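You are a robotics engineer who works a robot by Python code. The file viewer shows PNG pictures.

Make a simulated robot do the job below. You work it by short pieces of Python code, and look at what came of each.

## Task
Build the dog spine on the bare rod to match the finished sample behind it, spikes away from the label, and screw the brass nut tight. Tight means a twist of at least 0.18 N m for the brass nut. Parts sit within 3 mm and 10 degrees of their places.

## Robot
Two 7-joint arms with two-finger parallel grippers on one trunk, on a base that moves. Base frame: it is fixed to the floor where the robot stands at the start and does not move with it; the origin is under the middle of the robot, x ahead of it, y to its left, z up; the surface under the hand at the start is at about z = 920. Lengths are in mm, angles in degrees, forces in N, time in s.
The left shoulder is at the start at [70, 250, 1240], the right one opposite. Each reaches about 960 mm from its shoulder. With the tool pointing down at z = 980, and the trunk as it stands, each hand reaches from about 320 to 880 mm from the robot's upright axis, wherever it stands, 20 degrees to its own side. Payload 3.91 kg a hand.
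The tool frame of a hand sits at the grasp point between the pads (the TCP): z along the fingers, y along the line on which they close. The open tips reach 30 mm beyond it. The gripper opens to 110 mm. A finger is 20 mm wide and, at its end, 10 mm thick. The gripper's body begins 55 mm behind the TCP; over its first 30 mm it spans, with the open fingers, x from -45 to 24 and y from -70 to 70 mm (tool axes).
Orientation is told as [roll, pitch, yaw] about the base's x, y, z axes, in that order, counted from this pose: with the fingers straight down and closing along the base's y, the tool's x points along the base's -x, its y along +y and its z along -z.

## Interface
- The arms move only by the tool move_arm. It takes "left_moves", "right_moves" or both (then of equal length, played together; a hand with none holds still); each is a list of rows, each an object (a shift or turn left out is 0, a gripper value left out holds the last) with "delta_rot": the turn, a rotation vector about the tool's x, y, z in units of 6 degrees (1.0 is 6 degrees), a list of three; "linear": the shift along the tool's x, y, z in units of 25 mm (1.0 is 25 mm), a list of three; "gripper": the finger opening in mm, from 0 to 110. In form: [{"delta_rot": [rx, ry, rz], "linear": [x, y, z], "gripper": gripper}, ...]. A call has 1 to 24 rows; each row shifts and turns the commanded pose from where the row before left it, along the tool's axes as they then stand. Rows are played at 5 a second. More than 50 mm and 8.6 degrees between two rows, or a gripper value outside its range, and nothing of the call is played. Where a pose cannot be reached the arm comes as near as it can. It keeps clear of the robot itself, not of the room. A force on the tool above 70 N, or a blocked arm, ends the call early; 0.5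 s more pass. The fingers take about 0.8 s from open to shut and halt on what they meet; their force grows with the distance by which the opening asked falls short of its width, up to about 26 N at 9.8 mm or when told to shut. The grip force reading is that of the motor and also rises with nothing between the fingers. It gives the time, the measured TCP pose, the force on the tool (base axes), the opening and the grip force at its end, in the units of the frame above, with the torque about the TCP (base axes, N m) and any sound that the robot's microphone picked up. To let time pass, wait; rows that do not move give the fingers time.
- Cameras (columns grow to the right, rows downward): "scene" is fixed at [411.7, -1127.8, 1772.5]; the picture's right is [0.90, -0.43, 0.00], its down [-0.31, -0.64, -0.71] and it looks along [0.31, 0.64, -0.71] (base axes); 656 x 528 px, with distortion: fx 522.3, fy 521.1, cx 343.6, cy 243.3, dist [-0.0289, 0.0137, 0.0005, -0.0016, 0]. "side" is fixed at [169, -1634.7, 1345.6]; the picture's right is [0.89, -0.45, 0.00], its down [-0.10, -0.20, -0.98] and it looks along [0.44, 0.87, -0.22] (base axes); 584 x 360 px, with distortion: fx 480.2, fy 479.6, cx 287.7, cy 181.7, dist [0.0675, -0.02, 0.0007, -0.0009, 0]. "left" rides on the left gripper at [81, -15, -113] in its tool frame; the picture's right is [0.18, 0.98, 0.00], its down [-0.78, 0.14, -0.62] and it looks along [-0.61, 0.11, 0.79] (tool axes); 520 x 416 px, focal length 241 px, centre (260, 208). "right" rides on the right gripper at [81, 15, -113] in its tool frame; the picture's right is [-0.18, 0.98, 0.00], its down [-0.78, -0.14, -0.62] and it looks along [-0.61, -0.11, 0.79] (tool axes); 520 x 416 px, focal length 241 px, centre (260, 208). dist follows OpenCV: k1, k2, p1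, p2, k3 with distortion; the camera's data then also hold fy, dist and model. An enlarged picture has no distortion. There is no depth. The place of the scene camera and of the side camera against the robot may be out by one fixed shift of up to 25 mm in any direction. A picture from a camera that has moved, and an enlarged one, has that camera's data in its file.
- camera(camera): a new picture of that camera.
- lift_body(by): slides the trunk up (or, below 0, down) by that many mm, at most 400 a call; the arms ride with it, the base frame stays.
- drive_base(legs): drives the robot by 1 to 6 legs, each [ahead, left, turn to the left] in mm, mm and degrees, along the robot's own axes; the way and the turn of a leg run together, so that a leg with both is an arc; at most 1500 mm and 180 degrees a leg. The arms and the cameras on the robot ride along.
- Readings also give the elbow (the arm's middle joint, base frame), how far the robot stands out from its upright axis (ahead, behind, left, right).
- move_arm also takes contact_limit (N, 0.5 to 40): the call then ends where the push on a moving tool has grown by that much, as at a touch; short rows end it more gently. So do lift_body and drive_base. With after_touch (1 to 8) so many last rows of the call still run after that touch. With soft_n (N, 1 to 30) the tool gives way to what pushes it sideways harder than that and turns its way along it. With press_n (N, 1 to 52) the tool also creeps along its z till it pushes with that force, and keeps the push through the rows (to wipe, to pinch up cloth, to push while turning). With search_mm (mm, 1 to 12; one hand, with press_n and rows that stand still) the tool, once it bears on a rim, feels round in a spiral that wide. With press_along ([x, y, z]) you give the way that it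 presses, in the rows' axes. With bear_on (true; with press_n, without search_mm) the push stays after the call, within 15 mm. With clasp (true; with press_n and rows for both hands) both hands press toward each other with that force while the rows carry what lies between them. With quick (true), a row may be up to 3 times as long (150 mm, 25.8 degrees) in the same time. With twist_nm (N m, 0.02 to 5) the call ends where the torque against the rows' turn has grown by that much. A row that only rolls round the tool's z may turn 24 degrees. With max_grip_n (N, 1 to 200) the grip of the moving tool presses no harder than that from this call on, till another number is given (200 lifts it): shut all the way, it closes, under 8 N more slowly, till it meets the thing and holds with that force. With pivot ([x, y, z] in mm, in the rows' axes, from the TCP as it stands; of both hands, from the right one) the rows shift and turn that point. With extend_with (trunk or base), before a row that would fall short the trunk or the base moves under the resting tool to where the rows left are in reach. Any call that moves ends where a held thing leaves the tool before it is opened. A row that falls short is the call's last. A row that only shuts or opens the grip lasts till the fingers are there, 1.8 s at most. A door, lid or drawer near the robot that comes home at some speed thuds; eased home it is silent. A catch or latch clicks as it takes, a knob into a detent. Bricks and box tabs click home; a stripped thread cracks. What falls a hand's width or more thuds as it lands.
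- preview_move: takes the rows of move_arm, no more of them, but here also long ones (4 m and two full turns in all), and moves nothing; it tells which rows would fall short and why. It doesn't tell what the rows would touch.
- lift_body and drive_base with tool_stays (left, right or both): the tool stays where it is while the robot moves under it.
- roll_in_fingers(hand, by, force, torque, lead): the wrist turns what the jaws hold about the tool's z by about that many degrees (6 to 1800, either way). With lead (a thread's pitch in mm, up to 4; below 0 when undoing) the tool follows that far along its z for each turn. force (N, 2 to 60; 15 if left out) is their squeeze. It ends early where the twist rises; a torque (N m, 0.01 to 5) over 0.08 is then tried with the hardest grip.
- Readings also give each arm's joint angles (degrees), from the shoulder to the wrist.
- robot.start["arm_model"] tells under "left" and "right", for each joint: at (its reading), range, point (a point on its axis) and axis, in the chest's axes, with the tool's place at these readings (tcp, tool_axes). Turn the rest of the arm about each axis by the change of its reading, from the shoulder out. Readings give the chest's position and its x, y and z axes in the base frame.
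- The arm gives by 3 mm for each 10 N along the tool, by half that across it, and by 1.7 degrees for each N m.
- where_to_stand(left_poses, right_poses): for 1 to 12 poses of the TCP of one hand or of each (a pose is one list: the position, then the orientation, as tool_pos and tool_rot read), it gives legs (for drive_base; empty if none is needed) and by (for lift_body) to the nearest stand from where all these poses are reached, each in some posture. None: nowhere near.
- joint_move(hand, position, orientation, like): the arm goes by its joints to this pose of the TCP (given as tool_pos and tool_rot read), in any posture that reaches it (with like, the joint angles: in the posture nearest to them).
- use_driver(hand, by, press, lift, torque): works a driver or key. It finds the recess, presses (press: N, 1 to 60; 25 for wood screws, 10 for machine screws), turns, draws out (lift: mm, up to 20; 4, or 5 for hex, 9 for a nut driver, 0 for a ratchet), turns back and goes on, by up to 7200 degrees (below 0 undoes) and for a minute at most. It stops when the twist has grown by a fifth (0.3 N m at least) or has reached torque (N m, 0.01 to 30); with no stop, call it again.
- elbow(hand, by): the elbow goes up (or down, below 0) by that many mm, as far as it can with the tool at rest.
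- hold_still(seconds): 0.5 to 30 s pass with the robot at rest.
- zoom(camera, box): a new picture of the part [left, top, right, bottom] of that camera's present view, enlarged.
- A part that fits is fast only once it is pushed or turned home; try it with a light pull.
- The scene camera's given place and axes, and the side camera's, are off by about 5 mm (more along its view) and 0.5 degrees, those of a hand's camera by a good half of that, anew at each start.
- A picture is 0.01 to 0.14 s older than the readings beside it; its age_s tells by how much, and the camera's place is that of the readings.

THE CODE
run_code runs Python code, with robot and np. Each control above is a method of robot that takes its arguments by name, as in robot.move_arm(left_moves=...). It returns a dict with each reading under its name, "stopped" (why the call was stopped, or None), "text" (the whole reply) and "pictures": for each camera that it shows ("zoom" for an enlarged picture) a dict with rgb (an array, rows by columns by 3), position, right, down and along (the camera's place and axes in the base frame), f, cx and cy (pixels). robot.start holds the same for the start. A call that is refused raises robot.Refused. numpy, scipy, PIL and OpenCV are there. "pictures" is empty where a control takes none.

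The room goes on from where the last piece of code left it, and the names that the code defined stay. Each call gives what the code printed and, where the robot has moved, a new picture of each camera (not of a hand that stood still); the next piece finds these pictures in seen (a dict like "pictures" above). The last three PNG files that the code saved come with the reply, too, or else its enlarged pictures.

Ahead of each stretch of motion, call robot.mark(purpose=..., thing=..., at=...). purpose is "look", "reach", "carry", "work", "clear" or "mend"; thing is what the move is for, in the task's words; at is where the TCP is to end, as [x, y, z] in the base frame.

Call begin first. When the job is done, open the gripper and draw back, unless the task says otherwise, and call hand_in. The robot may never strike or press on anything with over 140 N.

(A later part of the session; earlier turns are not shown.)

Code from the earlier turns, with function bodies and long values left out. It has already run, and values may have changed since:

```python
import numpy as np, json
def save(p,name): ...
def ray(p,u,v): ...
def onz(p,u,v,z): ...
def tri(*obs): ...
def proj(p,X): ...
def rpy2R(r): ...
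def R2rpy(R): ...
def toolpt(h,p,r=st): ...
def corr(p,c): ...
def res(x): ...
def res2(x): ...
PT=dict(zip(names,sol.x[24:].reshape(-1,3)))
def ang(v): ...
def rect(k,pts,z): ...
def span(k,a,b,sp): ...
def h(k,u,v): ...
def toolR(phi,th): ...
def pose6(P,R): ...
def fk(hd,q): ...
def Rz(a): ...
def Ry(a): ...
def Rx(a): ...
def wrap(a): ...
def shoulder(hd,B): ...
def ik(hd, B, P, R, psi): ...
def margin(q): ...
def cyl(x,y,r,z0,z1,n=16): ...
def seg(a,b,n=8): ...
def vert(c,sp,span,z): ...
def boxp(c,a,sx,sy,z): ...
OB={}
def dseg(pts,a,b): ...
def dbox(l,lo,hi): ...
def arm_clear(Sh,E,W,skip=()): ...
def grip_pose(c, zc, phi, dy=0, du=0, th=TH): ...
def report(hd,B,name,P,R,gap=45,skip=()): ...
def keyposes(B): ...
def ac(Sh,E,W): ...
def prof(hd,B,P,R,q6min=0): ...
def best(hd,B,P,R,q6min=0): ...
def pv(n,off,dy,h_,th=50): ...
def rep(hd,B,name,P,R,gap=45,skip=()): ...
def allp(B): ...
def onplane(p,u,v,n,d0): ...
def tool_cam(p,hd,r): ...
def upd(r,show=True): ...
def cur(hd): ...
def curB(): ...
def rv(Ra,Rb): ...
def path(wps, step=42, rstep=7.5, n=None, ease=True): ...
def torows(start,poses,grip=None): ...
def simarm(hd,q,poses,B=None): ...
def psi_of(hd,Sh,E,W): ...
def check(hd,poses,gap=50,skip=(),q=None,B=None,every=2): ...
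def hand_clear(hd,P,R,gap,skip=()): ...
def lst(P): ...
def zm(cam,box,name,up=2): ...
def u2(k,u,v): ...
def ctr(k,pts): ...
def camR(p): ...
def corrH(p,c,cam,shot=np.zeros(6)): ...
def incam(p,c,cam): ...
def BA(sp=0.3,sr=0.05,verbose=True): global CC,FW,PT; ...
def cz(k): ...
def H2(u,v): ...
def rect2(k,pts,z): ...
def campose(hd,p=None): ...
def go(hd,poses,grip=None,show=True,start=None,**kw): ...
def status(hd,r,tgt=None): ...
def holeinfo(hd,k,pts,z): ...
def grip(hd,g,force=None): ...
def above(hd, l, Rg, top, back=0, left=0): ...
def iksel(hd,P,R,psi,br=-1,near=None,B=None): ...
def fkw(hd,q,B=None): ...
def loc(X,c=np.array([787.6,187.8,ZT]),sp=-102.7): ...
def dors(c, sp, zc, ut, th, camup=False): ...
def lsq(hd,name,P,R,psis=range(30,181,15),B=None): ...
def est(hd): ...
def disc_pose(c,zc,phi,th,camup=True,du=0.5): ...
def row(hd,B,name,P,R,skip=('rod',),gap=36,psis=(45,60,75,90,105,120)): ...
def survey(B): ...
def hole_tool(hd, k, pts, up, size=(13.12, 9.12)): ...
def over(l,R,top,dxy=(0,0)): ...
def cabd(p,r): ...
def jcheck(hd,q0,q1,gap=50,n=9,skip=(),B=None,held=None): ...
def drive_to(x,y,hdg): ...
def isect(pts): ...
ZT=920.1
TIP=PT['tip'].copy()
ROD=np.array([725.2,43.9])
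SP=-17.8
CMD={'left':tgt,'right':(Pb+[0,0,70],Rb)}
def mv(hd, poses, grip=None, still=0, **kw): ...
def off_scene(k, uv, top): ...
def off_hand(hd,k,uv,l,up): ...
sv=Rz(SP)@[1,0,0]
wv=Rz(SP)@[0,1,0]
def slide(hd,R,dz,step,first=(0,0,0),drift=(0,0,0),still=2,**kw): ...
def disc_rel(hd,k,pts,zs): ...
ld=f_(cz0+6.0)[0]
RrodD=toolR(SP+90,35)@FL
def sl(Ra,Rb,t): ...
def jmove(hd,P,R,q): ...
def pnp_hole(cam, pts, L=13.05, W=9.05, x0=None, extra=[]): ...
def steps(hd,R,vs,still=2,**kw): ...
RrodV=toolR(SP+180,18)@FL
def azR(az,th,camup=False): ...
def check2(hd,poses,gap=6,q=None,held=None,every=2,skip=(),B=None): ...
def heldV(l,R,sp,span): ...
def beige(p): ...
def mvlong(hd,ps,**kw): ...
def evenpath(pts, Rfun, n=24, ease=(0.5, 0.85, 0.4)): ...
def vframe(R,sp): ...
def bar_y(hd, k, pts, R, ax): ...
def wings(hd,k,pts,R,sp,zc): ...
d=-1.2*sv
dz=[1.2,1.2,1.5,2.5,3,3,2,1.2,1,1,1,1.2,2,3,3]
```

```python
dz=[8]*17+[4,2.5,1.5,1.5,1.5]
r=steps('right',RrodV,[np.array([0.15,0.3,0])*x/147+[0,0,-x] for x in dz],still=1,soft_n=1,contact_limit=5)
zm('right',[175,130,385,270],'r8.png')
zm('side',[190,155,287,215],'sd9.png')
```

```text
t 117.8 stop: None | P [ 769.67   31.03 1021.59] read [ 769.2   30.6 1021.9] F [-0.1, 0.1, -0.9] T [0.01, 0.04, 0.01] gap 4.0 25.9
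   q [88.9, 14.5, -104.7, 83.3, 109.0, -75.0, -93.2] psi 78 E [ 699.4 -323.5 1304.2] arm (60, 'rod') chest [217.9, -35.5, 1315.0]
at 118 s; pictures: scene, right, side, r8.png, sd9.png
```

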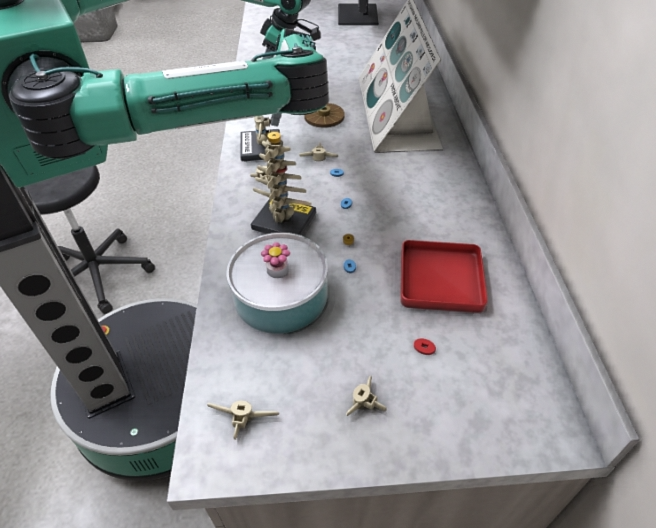

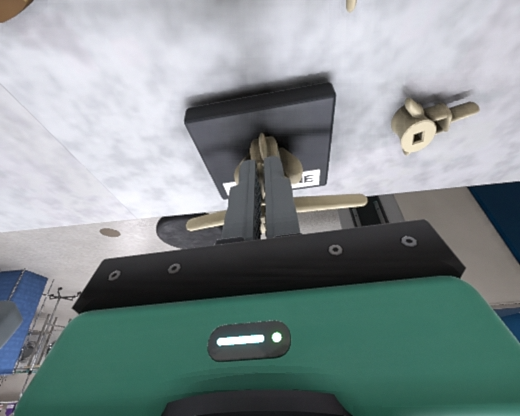

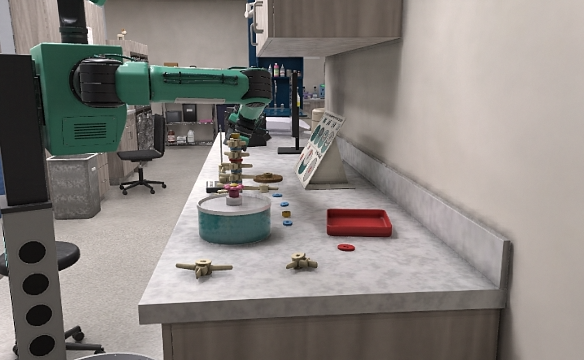

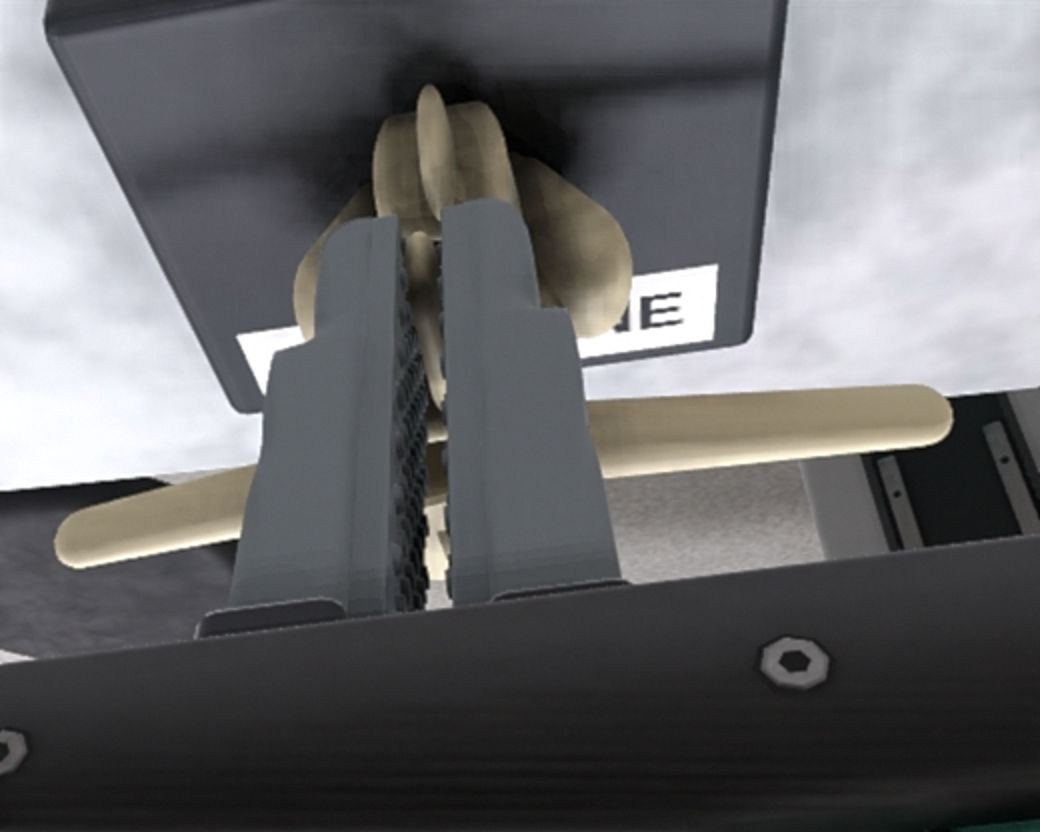

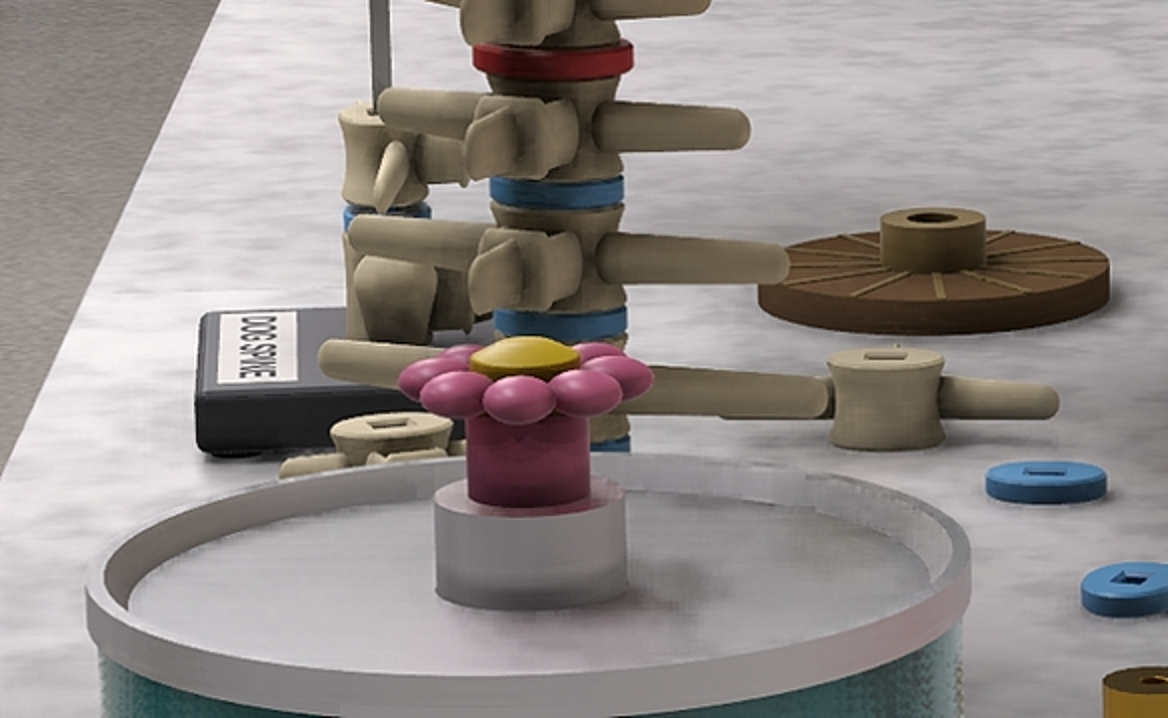

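```python
r=steps('right',RrodV,[[0,0,-0.8]]*6,still=0,contact_limit=2.5)
zm('side',[205,155,245,185],'sd9.png')
def vcloud(c,sp,span,zb):
    P=[]
    for z in (2,13,25):
        for a in np.radians(np.arange(0,360,30)): P.append([13.5*np.cos(a),18*np.sin(a),z])
        for y in(-11,11): P.append([25,y,np.clip(z,4,22)])
    for t in np.arange(-span/2,span/2+1,span/16):
        for z in (8,19): P.append([-3,t,z])
    for x in (30,40,50):
        for z in (6,21): P.append([x,0,z])
    return np.array(P)@Rz(sp).T+[c[0],c[1],zb]
OB['stack']=np.r_[OB['stack'],vcloud(ROD,SP,146,985)]
Pd,Rd=disc_pose(PT['b4'],ZT+0.6,153,35,False,du=-1.2)
lsq('right','b4',Pd,Rd,psis=(45,55,65,75,85))
print(hand_clear('right',Pd,Rd,42))
```

```text
t 119.6 stop: stopped in row 6 (right hand): the force on the tool changed by as much as was asked; the commanded pose now lies on the row's line, as far along as the tool got | P [ 769.96   30.64 1019.14] read [ 769.6   29.2 1020.1] F [0.0, 0.6, 0.6] T [0.03, 0.02, -0.03] gap 4.0 25.8
   q [88.6, 14.5, -104.7, 83.2, 108.8, -74.8, -93.3] psi 79 E [ 702.1 -326.5 1298.8] arm (60, 'rod') chest [217.9, -35.5, 1315.0]
    stopped in row 6 (right hand): the force on the tool changed by as much as was asked; the commanded pose now lies on the row's line, as far along as the tool got
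b4 [ 870. -152.  951.] (31, 'v106')
   45 ([92, 17, -138, 56, 154, -76, -134], (86, 'sample'), 123) ([92, 17, -138, 56, -26, 76, 46], (86, 'sample'), 123)
   55 ([89, 20, -128, 56, 144, -78, -130], (79, 'sample'), 150) ([89, 20, -128, 56, -36, 78, 50], (79, 'sample'), 150)
   65 ([85, 23, -118, 56, 135, -81, -126], (70, 'sample'), 177) ([85, 23, -118, 56, -45, 81, 54], (70, 'sample'), 177)
   75 ([80, 24, -107, 56, 126, -85, -123], (59, 'sample'), 205) ([80, 24, -107, 56, -54, 85, 57], (59, 'sample'), 205)
   85 ([75, 25, -96, 56, 117, -89, -121], (47, 'sample'), 231) ([75, 25, -96, 56, -63, 89, 59], (47, 'sample'), 231)
(25, 'v106')
at 120 s; pictures: scene, right, side, sd9.png
```

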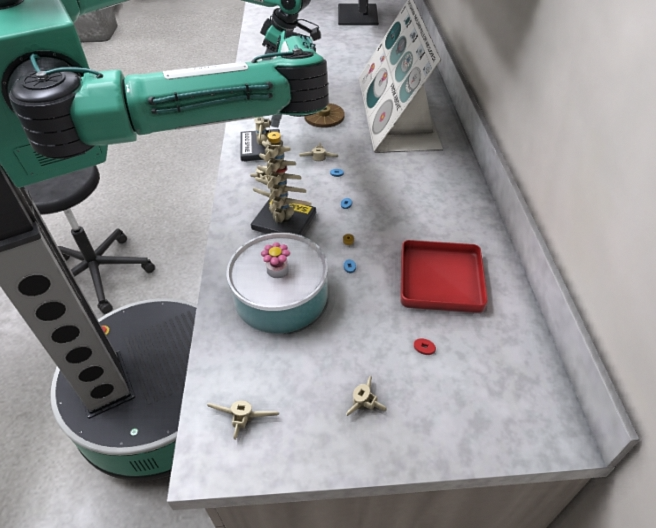

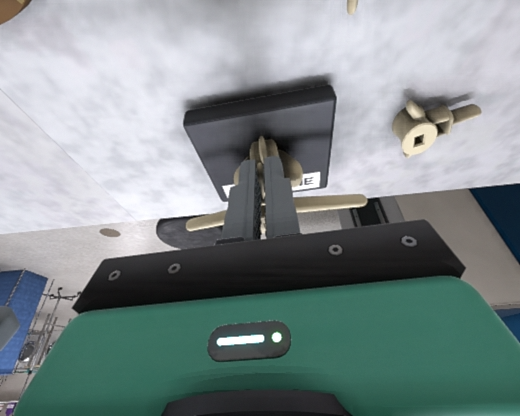

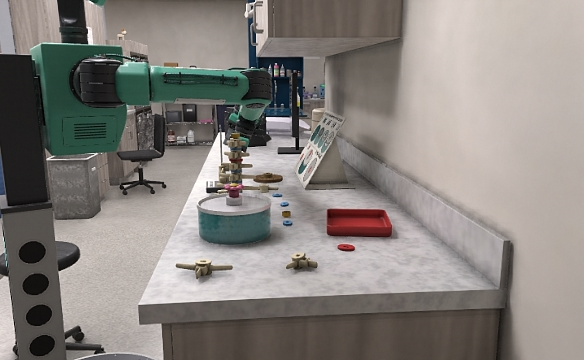

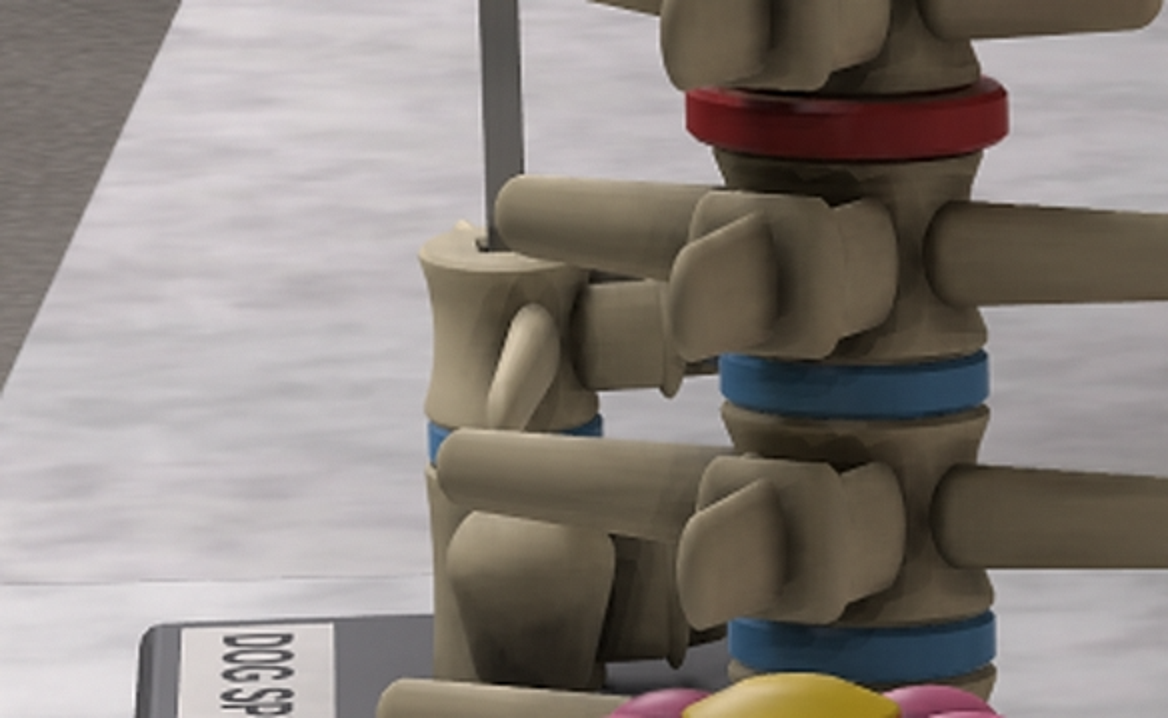

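```python
Pe,_=est('right');CMD['right']=(Pe,RrodV)
Pp=Pd+[0,0,38]+Rz(153)@[-12,0,0]
w=[(Pe,RrodV),(Pe+30*sv+[0,0,8],RrodV),(np.array([850,-50,1022.]),sl(RrodV,Rd,0.55)),(Pp,Rd)]
ps=path(w,step=36,rstep=6);q=check2('right',ps,42,every=1)
```

```text
0 [ 788.   25. 1026.] hand (20, 'stack') arm (76, 'sample') cab 120 E psi 79 [  88   14 -104   79  110  -76  -97] err 0.0 
1 [ 816.    6. 1027.] hand (32, 'stack') arm (75, 'sample') cab 126 E psi 80 [  88   15 -104   74  112  -79 -102] err 0.0 
2 [ 836.  -23. 1025.] hand (50, 'v106') arm (71, 'sample') cab 141 E psi 80 [  86   18 -102   70  115  -81 -106] err 0.0 
3 [ 852.  -54. 1021.] hand (46, 'v106') arm (68, 'sample') cab 158 E psi 81 [  85   20 -101   66  118  -84 -110] err 0.0 
4 [ 864.  -87. 1015.] hand (40, 'v106') arm (69, 'sample') cab 172 F psi 81 [  83   22 -101   63  120  -87 -114] err 0.0 
5 [ 874. -119. 1004.] hand (36, 'v106') arm (70, 'sample') cab 183 F psi 81 [  82   24 -101   60  121  -88 -117] err 0.0 
6 [ 879. -146.  994.] hand (30, 'v106') arm (72, 'sample') cab 194 F psi 81 [  81   25 -101   57  122  -90 -120] err 0.0 
7 [ 880. -158.  989.] hand (34, 'v106') arm (73, 'sample') cab 200 F psi 80 [  80   26 -101   57  122  -90 -121] err 0.0
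at 120 s; pictures: none, as the robot has not moved
```

```python
robot.mark(purpose='clear',thing='widest vertebra',at=lst(ps[0][0]))
r=grip('right',22)
robot.mark(purpose='reach',thing='second blue disc',at=lst(Pd))
r=mv('right',ps,grip=[22,26,34,42,42,42,42,42])
zm('right',[200,100,330,204],'r1.png')
zm('scene',[300,150,380,195],'s1.png')
zm('side',[190,155,287,215],'sd9.png')
```

```text
t 120.2 stop: None | P [ 771.92   29.81 1020.02] read [ 770.8   30.3 1019.8] F [-0.9, 0.1, -0.5] T [0.0, 0.01, 0.02] gap 22.0 0.0
   q [88.6, 14.5, -104.7, 83.0, 108.8, -74.9, -93.5] psi 79 E [ 702.1 -326.5 1298.8] arm (62, 'rod') chest [217.9, -35.6, 1315.0]
t 122.9 stop: None | P [ 881.06 -155.06  989.08] read [ 881.5 -155.7  989.9] F [-0.8, -1.3, 0.2] T [0.01, -0.01, 0.01] gap 42.1 0.0
   err cam [0.67 2.8  0.07] [ 0.11 -0.02 -0.07] err read [1.12 2.16 0.89] [ 0.25 -0.24 -0.13]
   q [80.4, 26.2, -99.5, 57.9, 121.0, -90.2, -120.2] psi 81 E [ 678.8 -406.2 1253.7] arm (74, 'sample') chest [218.1, -35.6, 1316.6]
at 123 s; pictures: scene, right, side, r1.png, s1.png, sd9.png
```

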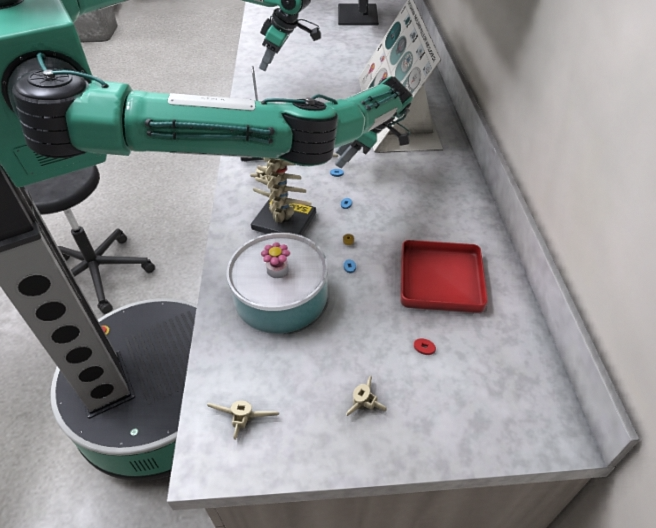

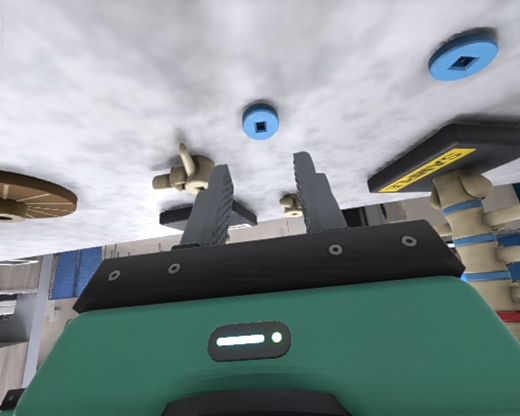

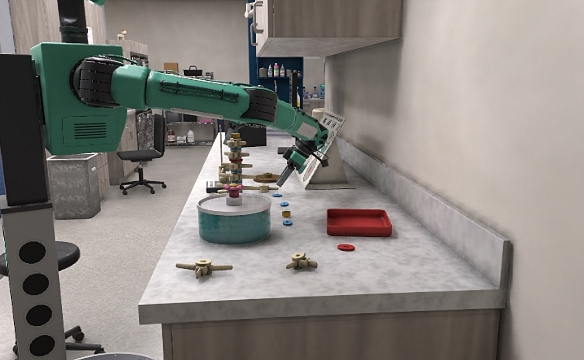

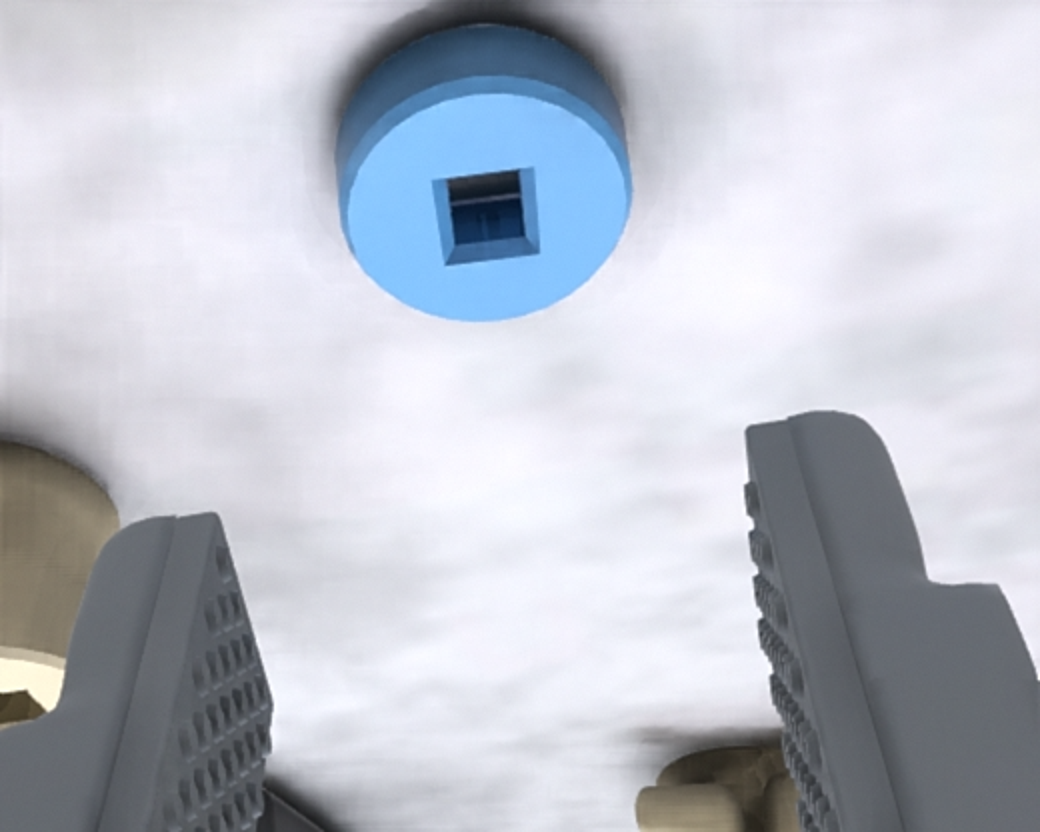

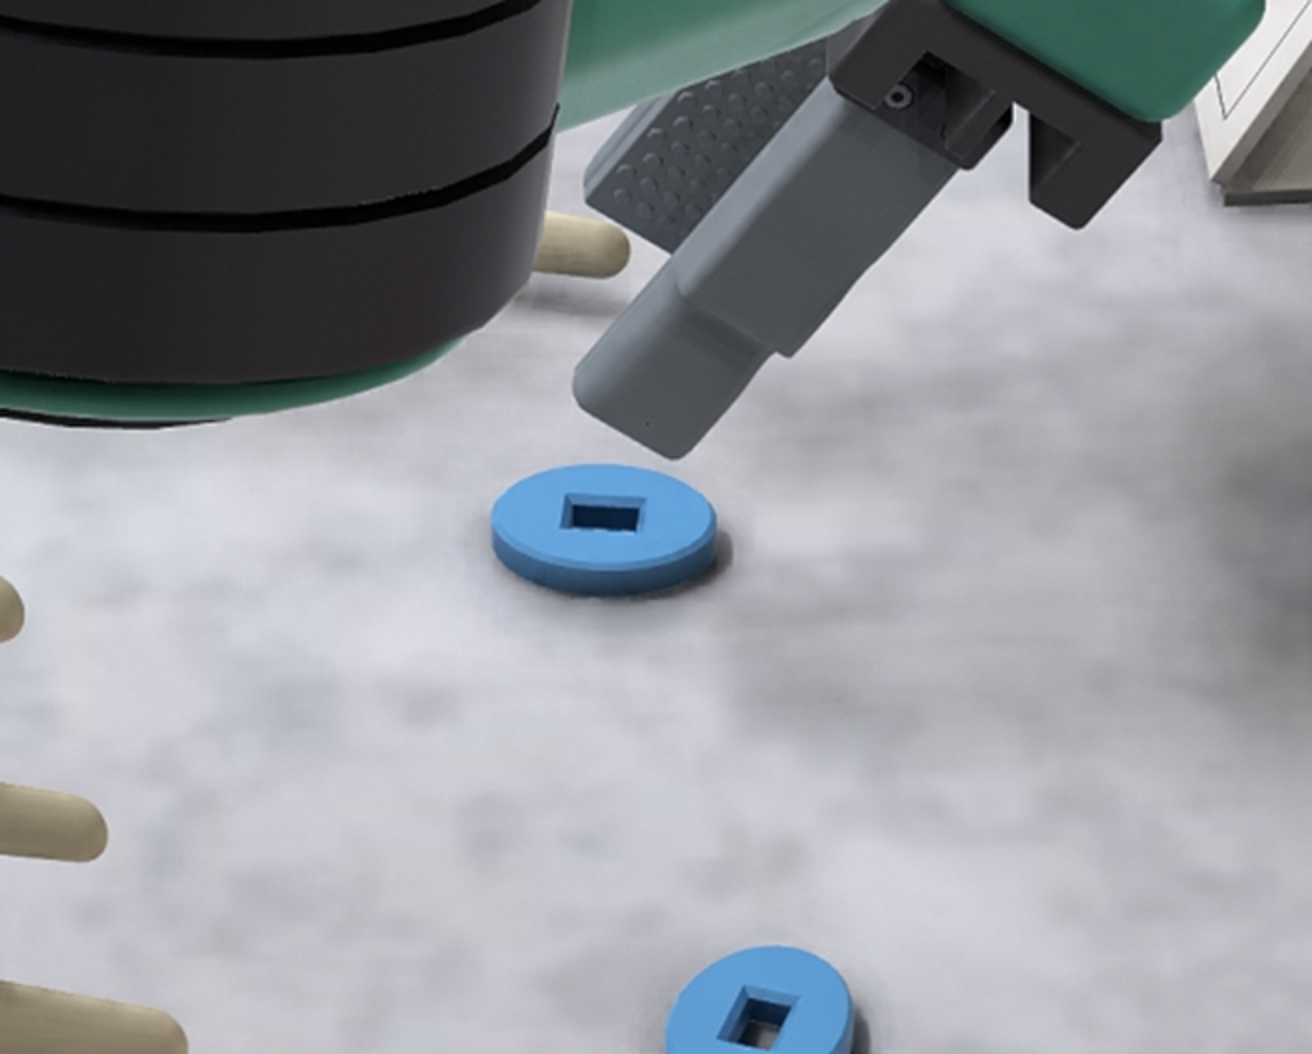

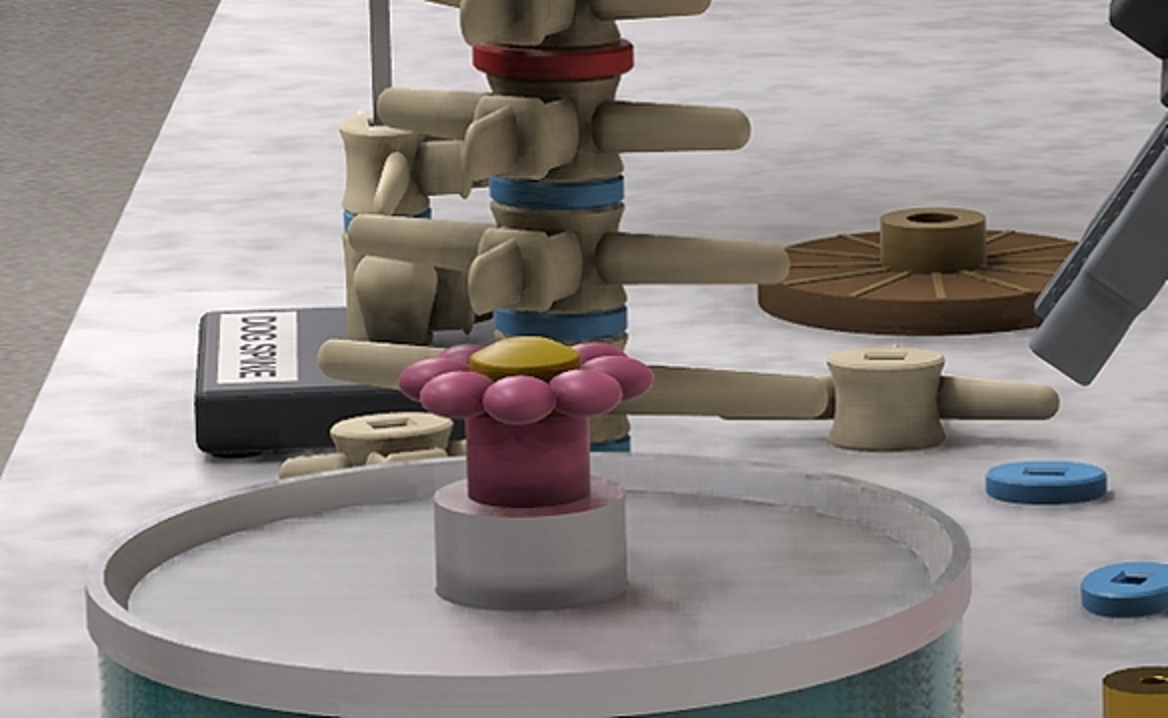

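```python
pts=[(432,180),(535,167),(540,253),(444,266)]
f,Pe,Re=disc_rel('right','r1.png',pts,[925.7,926.7,927.7])
print(rect2('r1.png',pts,926.7),Pe)
rect2('s1.png',[(564,494),(647,496),(642,531),(559,529)],926.7)
print(Pd,ld)
```

```text
925.7 tool [17.15  2.34 65.94] ahead of corner 14.74 top above corner -33.56 size 9.34 13.17 yaw 3.7 4.5
926.7 tool [17.72  2.44 64.32] ahead of corner 13.34 top above corner -32.56 size 9.25 13.05 yaw 3.7 4.5
927.7 tool [18.3   2.53 62.69] ahead of corner 11.94 top above corner -31.56 size 9.17 12.93 yaw 3.7 4.5
r1.png c [ 860.61 -147.27  926.7 ] a 9.21 -121.0 b 13.01 148.4
[ 860.61 -147.27  926.7 ] [ 881.32 -155.44  989.57]
s1.png c [ 860.96 -147.26  926.7 ] a 13.17 -27.7 b 9.08 -120.1
[ 869.69 -152.41  951.01] [ 4.26  0.04 26.69]
at 123 s; pictures: none, as the robot has not moved
```

```python
c,a,b=f(926.7-Pe[2]);hole=Pe+Rd@c;print(hole)
CMD['right']=(Pe,Rd);R_old=Rd
Pd,Rd=disc_pose(hole,ZT+0.6,149.3,35,False,du=-1.2)
ps=[(Pe+(Pd-Pe)*np.array([a_,a_,b_]),sl(R_old,Rd,a_)) for a_,b_ in((0.5,0.3),(0.9,0.62),(1,0.88))]+[(Pd+[0,0,z],Rd) for z in (2.5,1,0,-0.8,-1.6,-2.4)]
r=mv('right',ps,grip=40,contact_limit=3)
zm('right',[200,110,330,214],'r2.png')
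```

```text
[ 860.28 -147.46  926.72]
t 126.0 stop: stopped in row 9 (right hand): the force on the tool changed by as much as was asked; the commanded pose now lies on the row's line, as far along as the tool got | P [ 868.18 -154.01  949.89] read [ 868.9 -153.4  950.3] F [0.2, 0.8, -1.0] T [0.01, -0.02, 0.0] gap 40.1 0.2
   err cam [-0.88 -1.34  1.28] [-0.02  0.12  0.14] err read [-0.16 -0.73  1.69] [0.05 0.09 0.1 ]
   q [77.9, 27.0, -100.7, 59.5, 121.3, -85.2, -117.9] psi 81 E [ 670.4 -412.4 1233.5] arm (56, 'sample') chest [218.9, -35.5, 1313.4]
    stopped in row 9 (right hand): the force on the tool changed by as much as was asked; the commanded pose now lies on the row's line, as far along as the tool got
!!! commanded pose is no longer known
at 126 s; pictures: scene, right, side, r2.png
```

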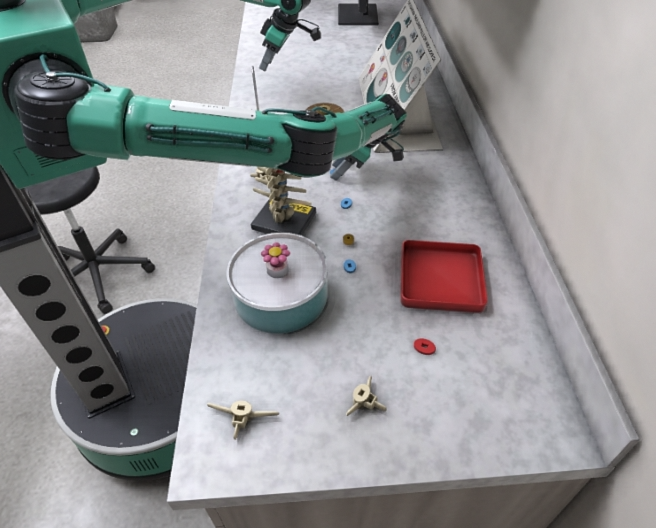

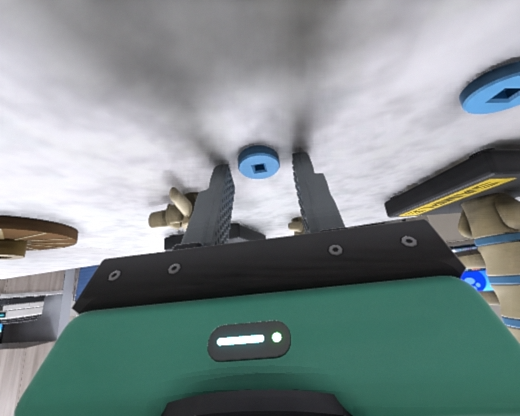

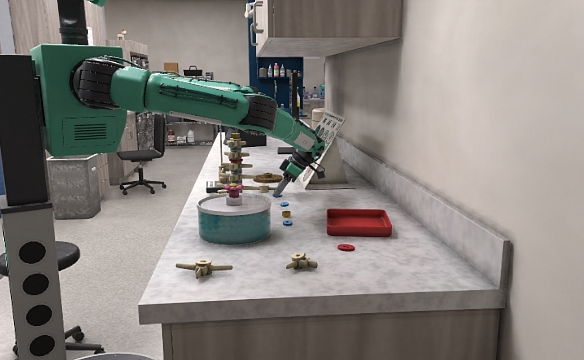

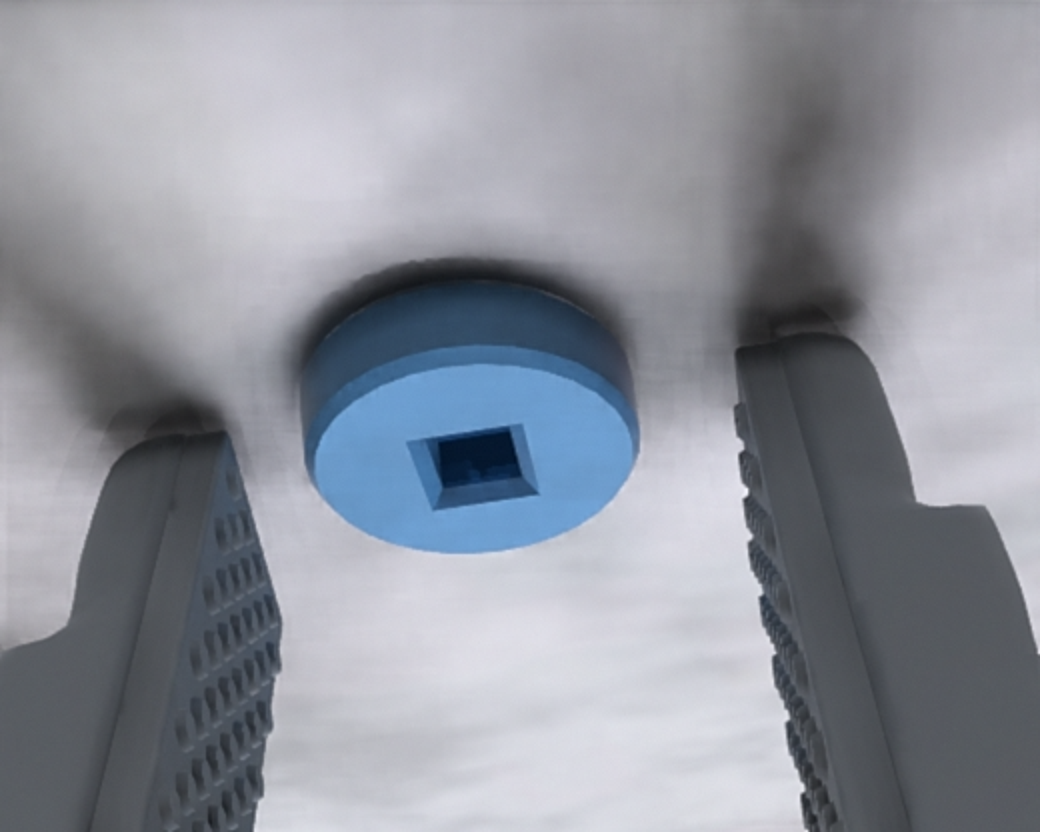

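```python
f,Pe,Re=disc_rel('right','r2.png',[(407,441),(524,423),(539,494),(433,511)],[925.7,926.7])
```

```text
925.7 tool [ 4.43 -0.99 26.75] ahead of corner 2.68 top above corner 5.86 size 9.22 13.2 yaw -0.0 1.0
926.7 tool [ 5.51 -0.79 24.77] ahead of corner 0.66 top above corner 6.86 size 9.08 13.01 yaw -0.0 1.0
at 126 s; pictures: none, as the robot has not moved
```

```python
r=grip('right',0,20)
zm('right',[200,110,330,214],'r3.png')
Pe,_=est('right');CMD['right']=(Pe,Rd)
Pa,_=over(ld,RrodD,TIP[2]+6.6+7);Pb,_=over(ld,RrodD,TIP[2]+6.6+16,-35*wv[:2]+10*sv[:2])
w=[(Pe,Rd),(Pe+[0,0,30],Rd),(np.array([835,-115,1080.]),sl(Rd,RrodD,0.35)),(np.array([770,-50,1180.]),sl(Rd,RrodD,0.8)),(Pb,RrodD),(Pa,RrodD)]
ps=path(w,step=42,rstep=8);q=check2('right',ps,27,every=1,held=([ld],[18]))
Pl,_=over(ld,RrodD,1011.6+6.6)
q=check2('right',path([(Pa,RrodD),(Pl,RrodD)],step=20),27,q=q,every=3,skip=('rod',))
```

```text
t 127.3 stop: None | P [ 868.1  -153.98  949.83] read [ 868.7 -153.3  950.3] F [0.1, 0.4, 0.1] T [-0.01, -0.01, -0.02] gap 25.6 17.6
   q [77.9, 27.1, -100.7, 59.6, 121.1, -85.2, -117.8] psi 81 E [ 670.4 -412.4 1233.5] arm (56, 'sample') chest [219.0, -35.4, 1313.4]
0 [ 868. -154.  973.] hand (34, 'v106') arm (66, 'sample') cab 214 F psi 81 [  79   28 -100   61  122  -86 -117] err 0.0 part 45 v106
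1 [ 864. -148. 1014.] hand (55, 'v106') arm (86, 'sample') cab 186 F psi 82 [  82   31  -99   67  123  -85 -109] err 0.0 part 56 v106
2 [ 854. -136. 1041.] hand (74, 'v106') arm (96, 'sample') cab 171 F psi 83 [ 84  34 -99  73 124 -81 -99] err 0.0 part 68 v106
3 [ 844. -125. 1062.] hand (90, 'v106') arm (102, 'sample') cab 160 F psi 83 [ 86  36 -98  80 125 -75 -89] err 0.0 part 82 v106
4 [ 834. -113. 1083.] hand (109, 'v106') arm (105, 'sample') cab 149 F psi 83 [ 88  39 -99  86 124 -70 -78] err 0.0 part 100 v106
5 [ 822. -101. 1107.] hand (133, 'v106') arm (110, 'sample') cab 129 W psi 83 [ 91  41 -99  92 123 -65 -67] err 0.0 part 122 v106
6 [ 807.  -86. 1134.] hand (123, 'rod') arm (117, 'sample') cab 102 W psi 83 [  94   42 -100   98  121  -59  -54] err 0.0 part 125 rod
7 [ 790.  -70. 1158.] hand (98, 'rod') arm (126, 'sample') cab 79 W psi 81 [  99   42 -102  104  117  -54  -40] err 0.0 part 102 rod
8 [ 774.  -54. 1177.] hand (75, 'rod') arm (137, 'sample') cab 69 W psi 79 [ 103   42 -104  109  112  -49  -25] err 0.0 part 80 rod
9 [ 753.  -38. 1192.] hand (54, 'rod') arm (150, 'sample') cab 78 W psi 76 [ 108   41 -106  114  105  -45   -8] err 0.0 part 58 rod
10 [ 724.  -15. 1207.] hand (41, 'rod') arm (169, 'sample') cab 95 F psi 72 [ 113   37 -109  120   96  -43   13] err 0.0 part 34 rod
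11 [ 721.   19. 1204.] hand (22, 'rod') arm (178, 'sample') cab 82 F psi 70 [ 113   32 -109  119   93  -42   21] err 0.0 part 5 rod
12 [ 722.   33. 1200.] hand (16, 'rod') arm (176, 'rod') cab 78 F psi 70 [ 113   30 -109  117   92  -42   22] err 0.0 part -5 rod
0 [ 722.   33. 1190.] hand (149, 'stack') arm (168, 'rod') cab 80 F psi 70 [ 112   30 -110  117   90  -41   23] err 0.0 
3 [ 722.   33. 1136.] hand (96, 'stack') arm (125, 'rod') cab 96 F psi 69 [ 107   28 -113  118   81  -37   28] err 0.0 
6 [ 722.   33. 1082.] hand (42, 'stack') arm (87, 'sample') cab 123 F psi 69 [ 102   27 -116  116   72  -35   32] err 0.0 
9 [ 722.   33. 1043.] hand (3, 'stack') arm (56, 'sample') cab 147 E psi 70 [  98   27 -118  115   65  -34   35] err 0.0
at 127 s; pictures: scene, right, side, r3.png
```

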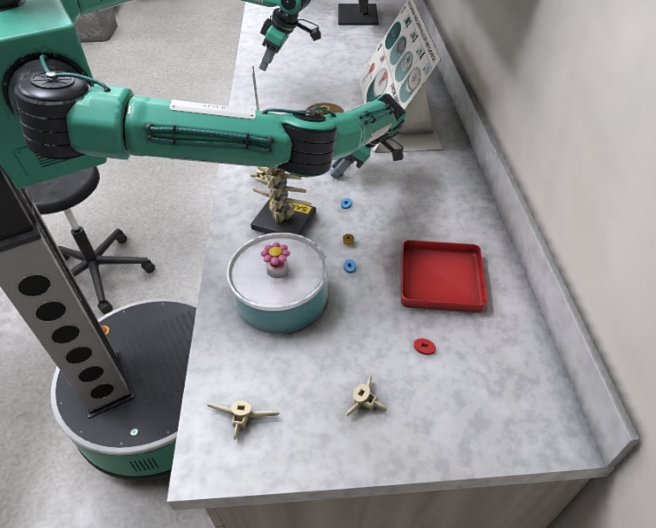

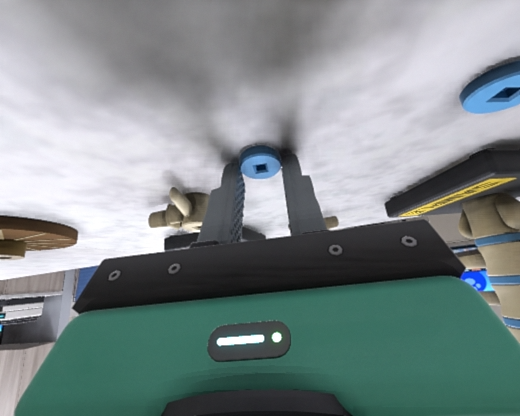

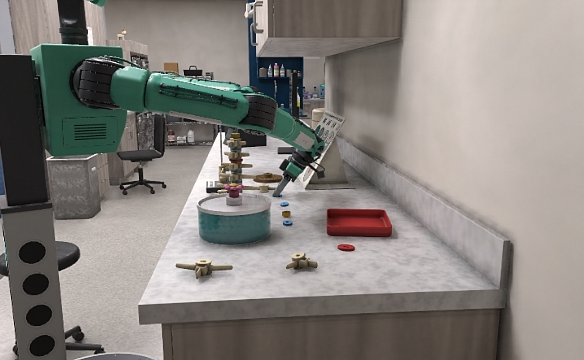

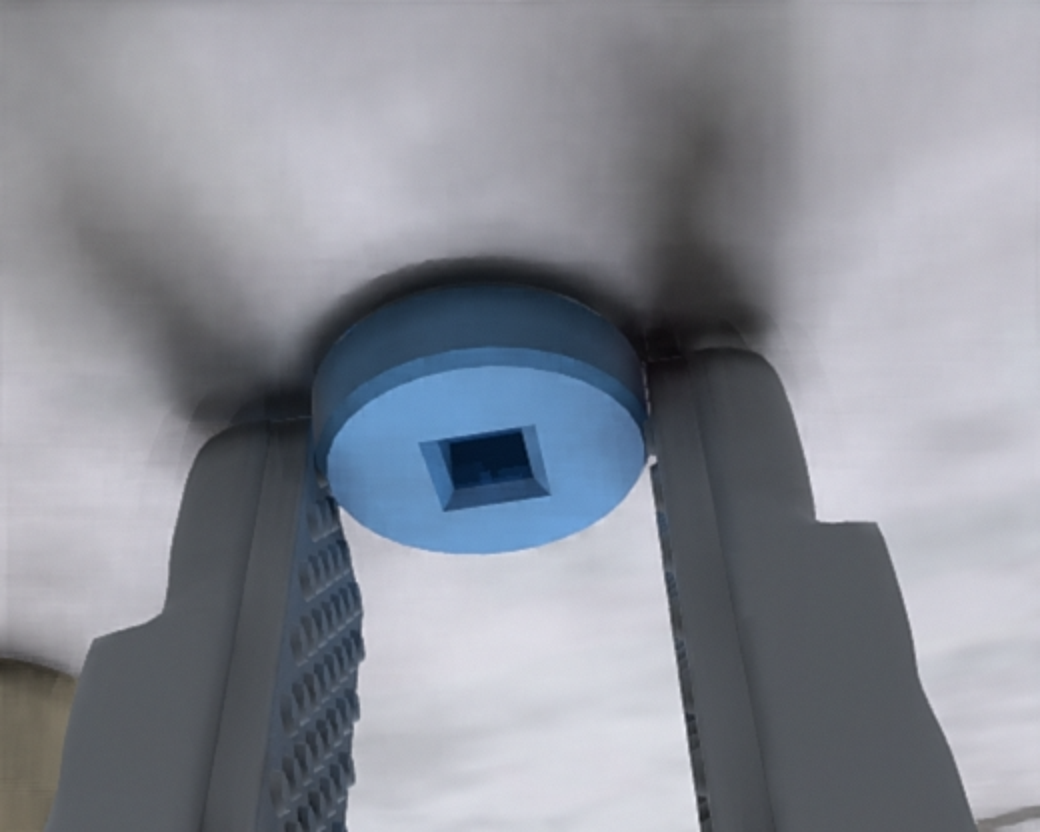

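```python
pts=[(419,443),(536,425),(551,495),(444,511)]
upD=Rd.T@[0,0,1];f=hole_tool('right','r3.png',pts,upD)
c,a,b=f(np.array([10,0,30.])@upD+6.45);ld2=c;print(c,np.linalg.norm(a),np.linalg.norm(b))
Pa,_=over(ld2,RrodD,TIP[2]+6.6+6);Pb,_=over(ld2,RrodD,TIP[2]+6.6+16,-35*wv[:2]+10*sv[:2])
w=[(Pe,Rd),(Pe+[0,0,30],Rd),(np.array([835,-115,1080.]),sl(Rd,RrodD,0.35)),(np.array([770,-50,1180.]),sl(Rd,RrodD,0.8)),(Pb,RrodD),(Pa,RrodD)]
ps=path(w,step=42,rstep=8)
robot.mark(purpose='carry',thing='second blue disc',at=lst(Pl))
r=mv('right',ps)
zm('scene',[225,40,285,88],'s7.png');zm('side',[205,105,245,135],'sd9.png');zm('right',[200,90,330,194],'r4.png')
```

```text
[ 4.63  0.02 25.88] 9.18649364797633 12.837614120114196
t 130.5 stop: None | P [ 723.76   33.7  1199.83] read [ 723.    32.1 1199. ] F [-0.4, 0.1, 0.0] T [0.04, -0.02, -0.02] gap 25.6 17.5
   err cam [1.93 0.32 1.62] [0.1  0.29 0.23] err read [ 1.16 -1.27  0.79] [0.05 0.16 0.31]
   q [112.5, 29.2, -109.3, 117.3, 91.0, -41.1, 22.7] psi 69 E [ 649.4 -429.4 1450.8] arm (175, 'rod') chest [217.3, -35.4, 1319.0]
at 131 s; pictures: scene, right, side, s7.png, sd9.png, r4.png
```

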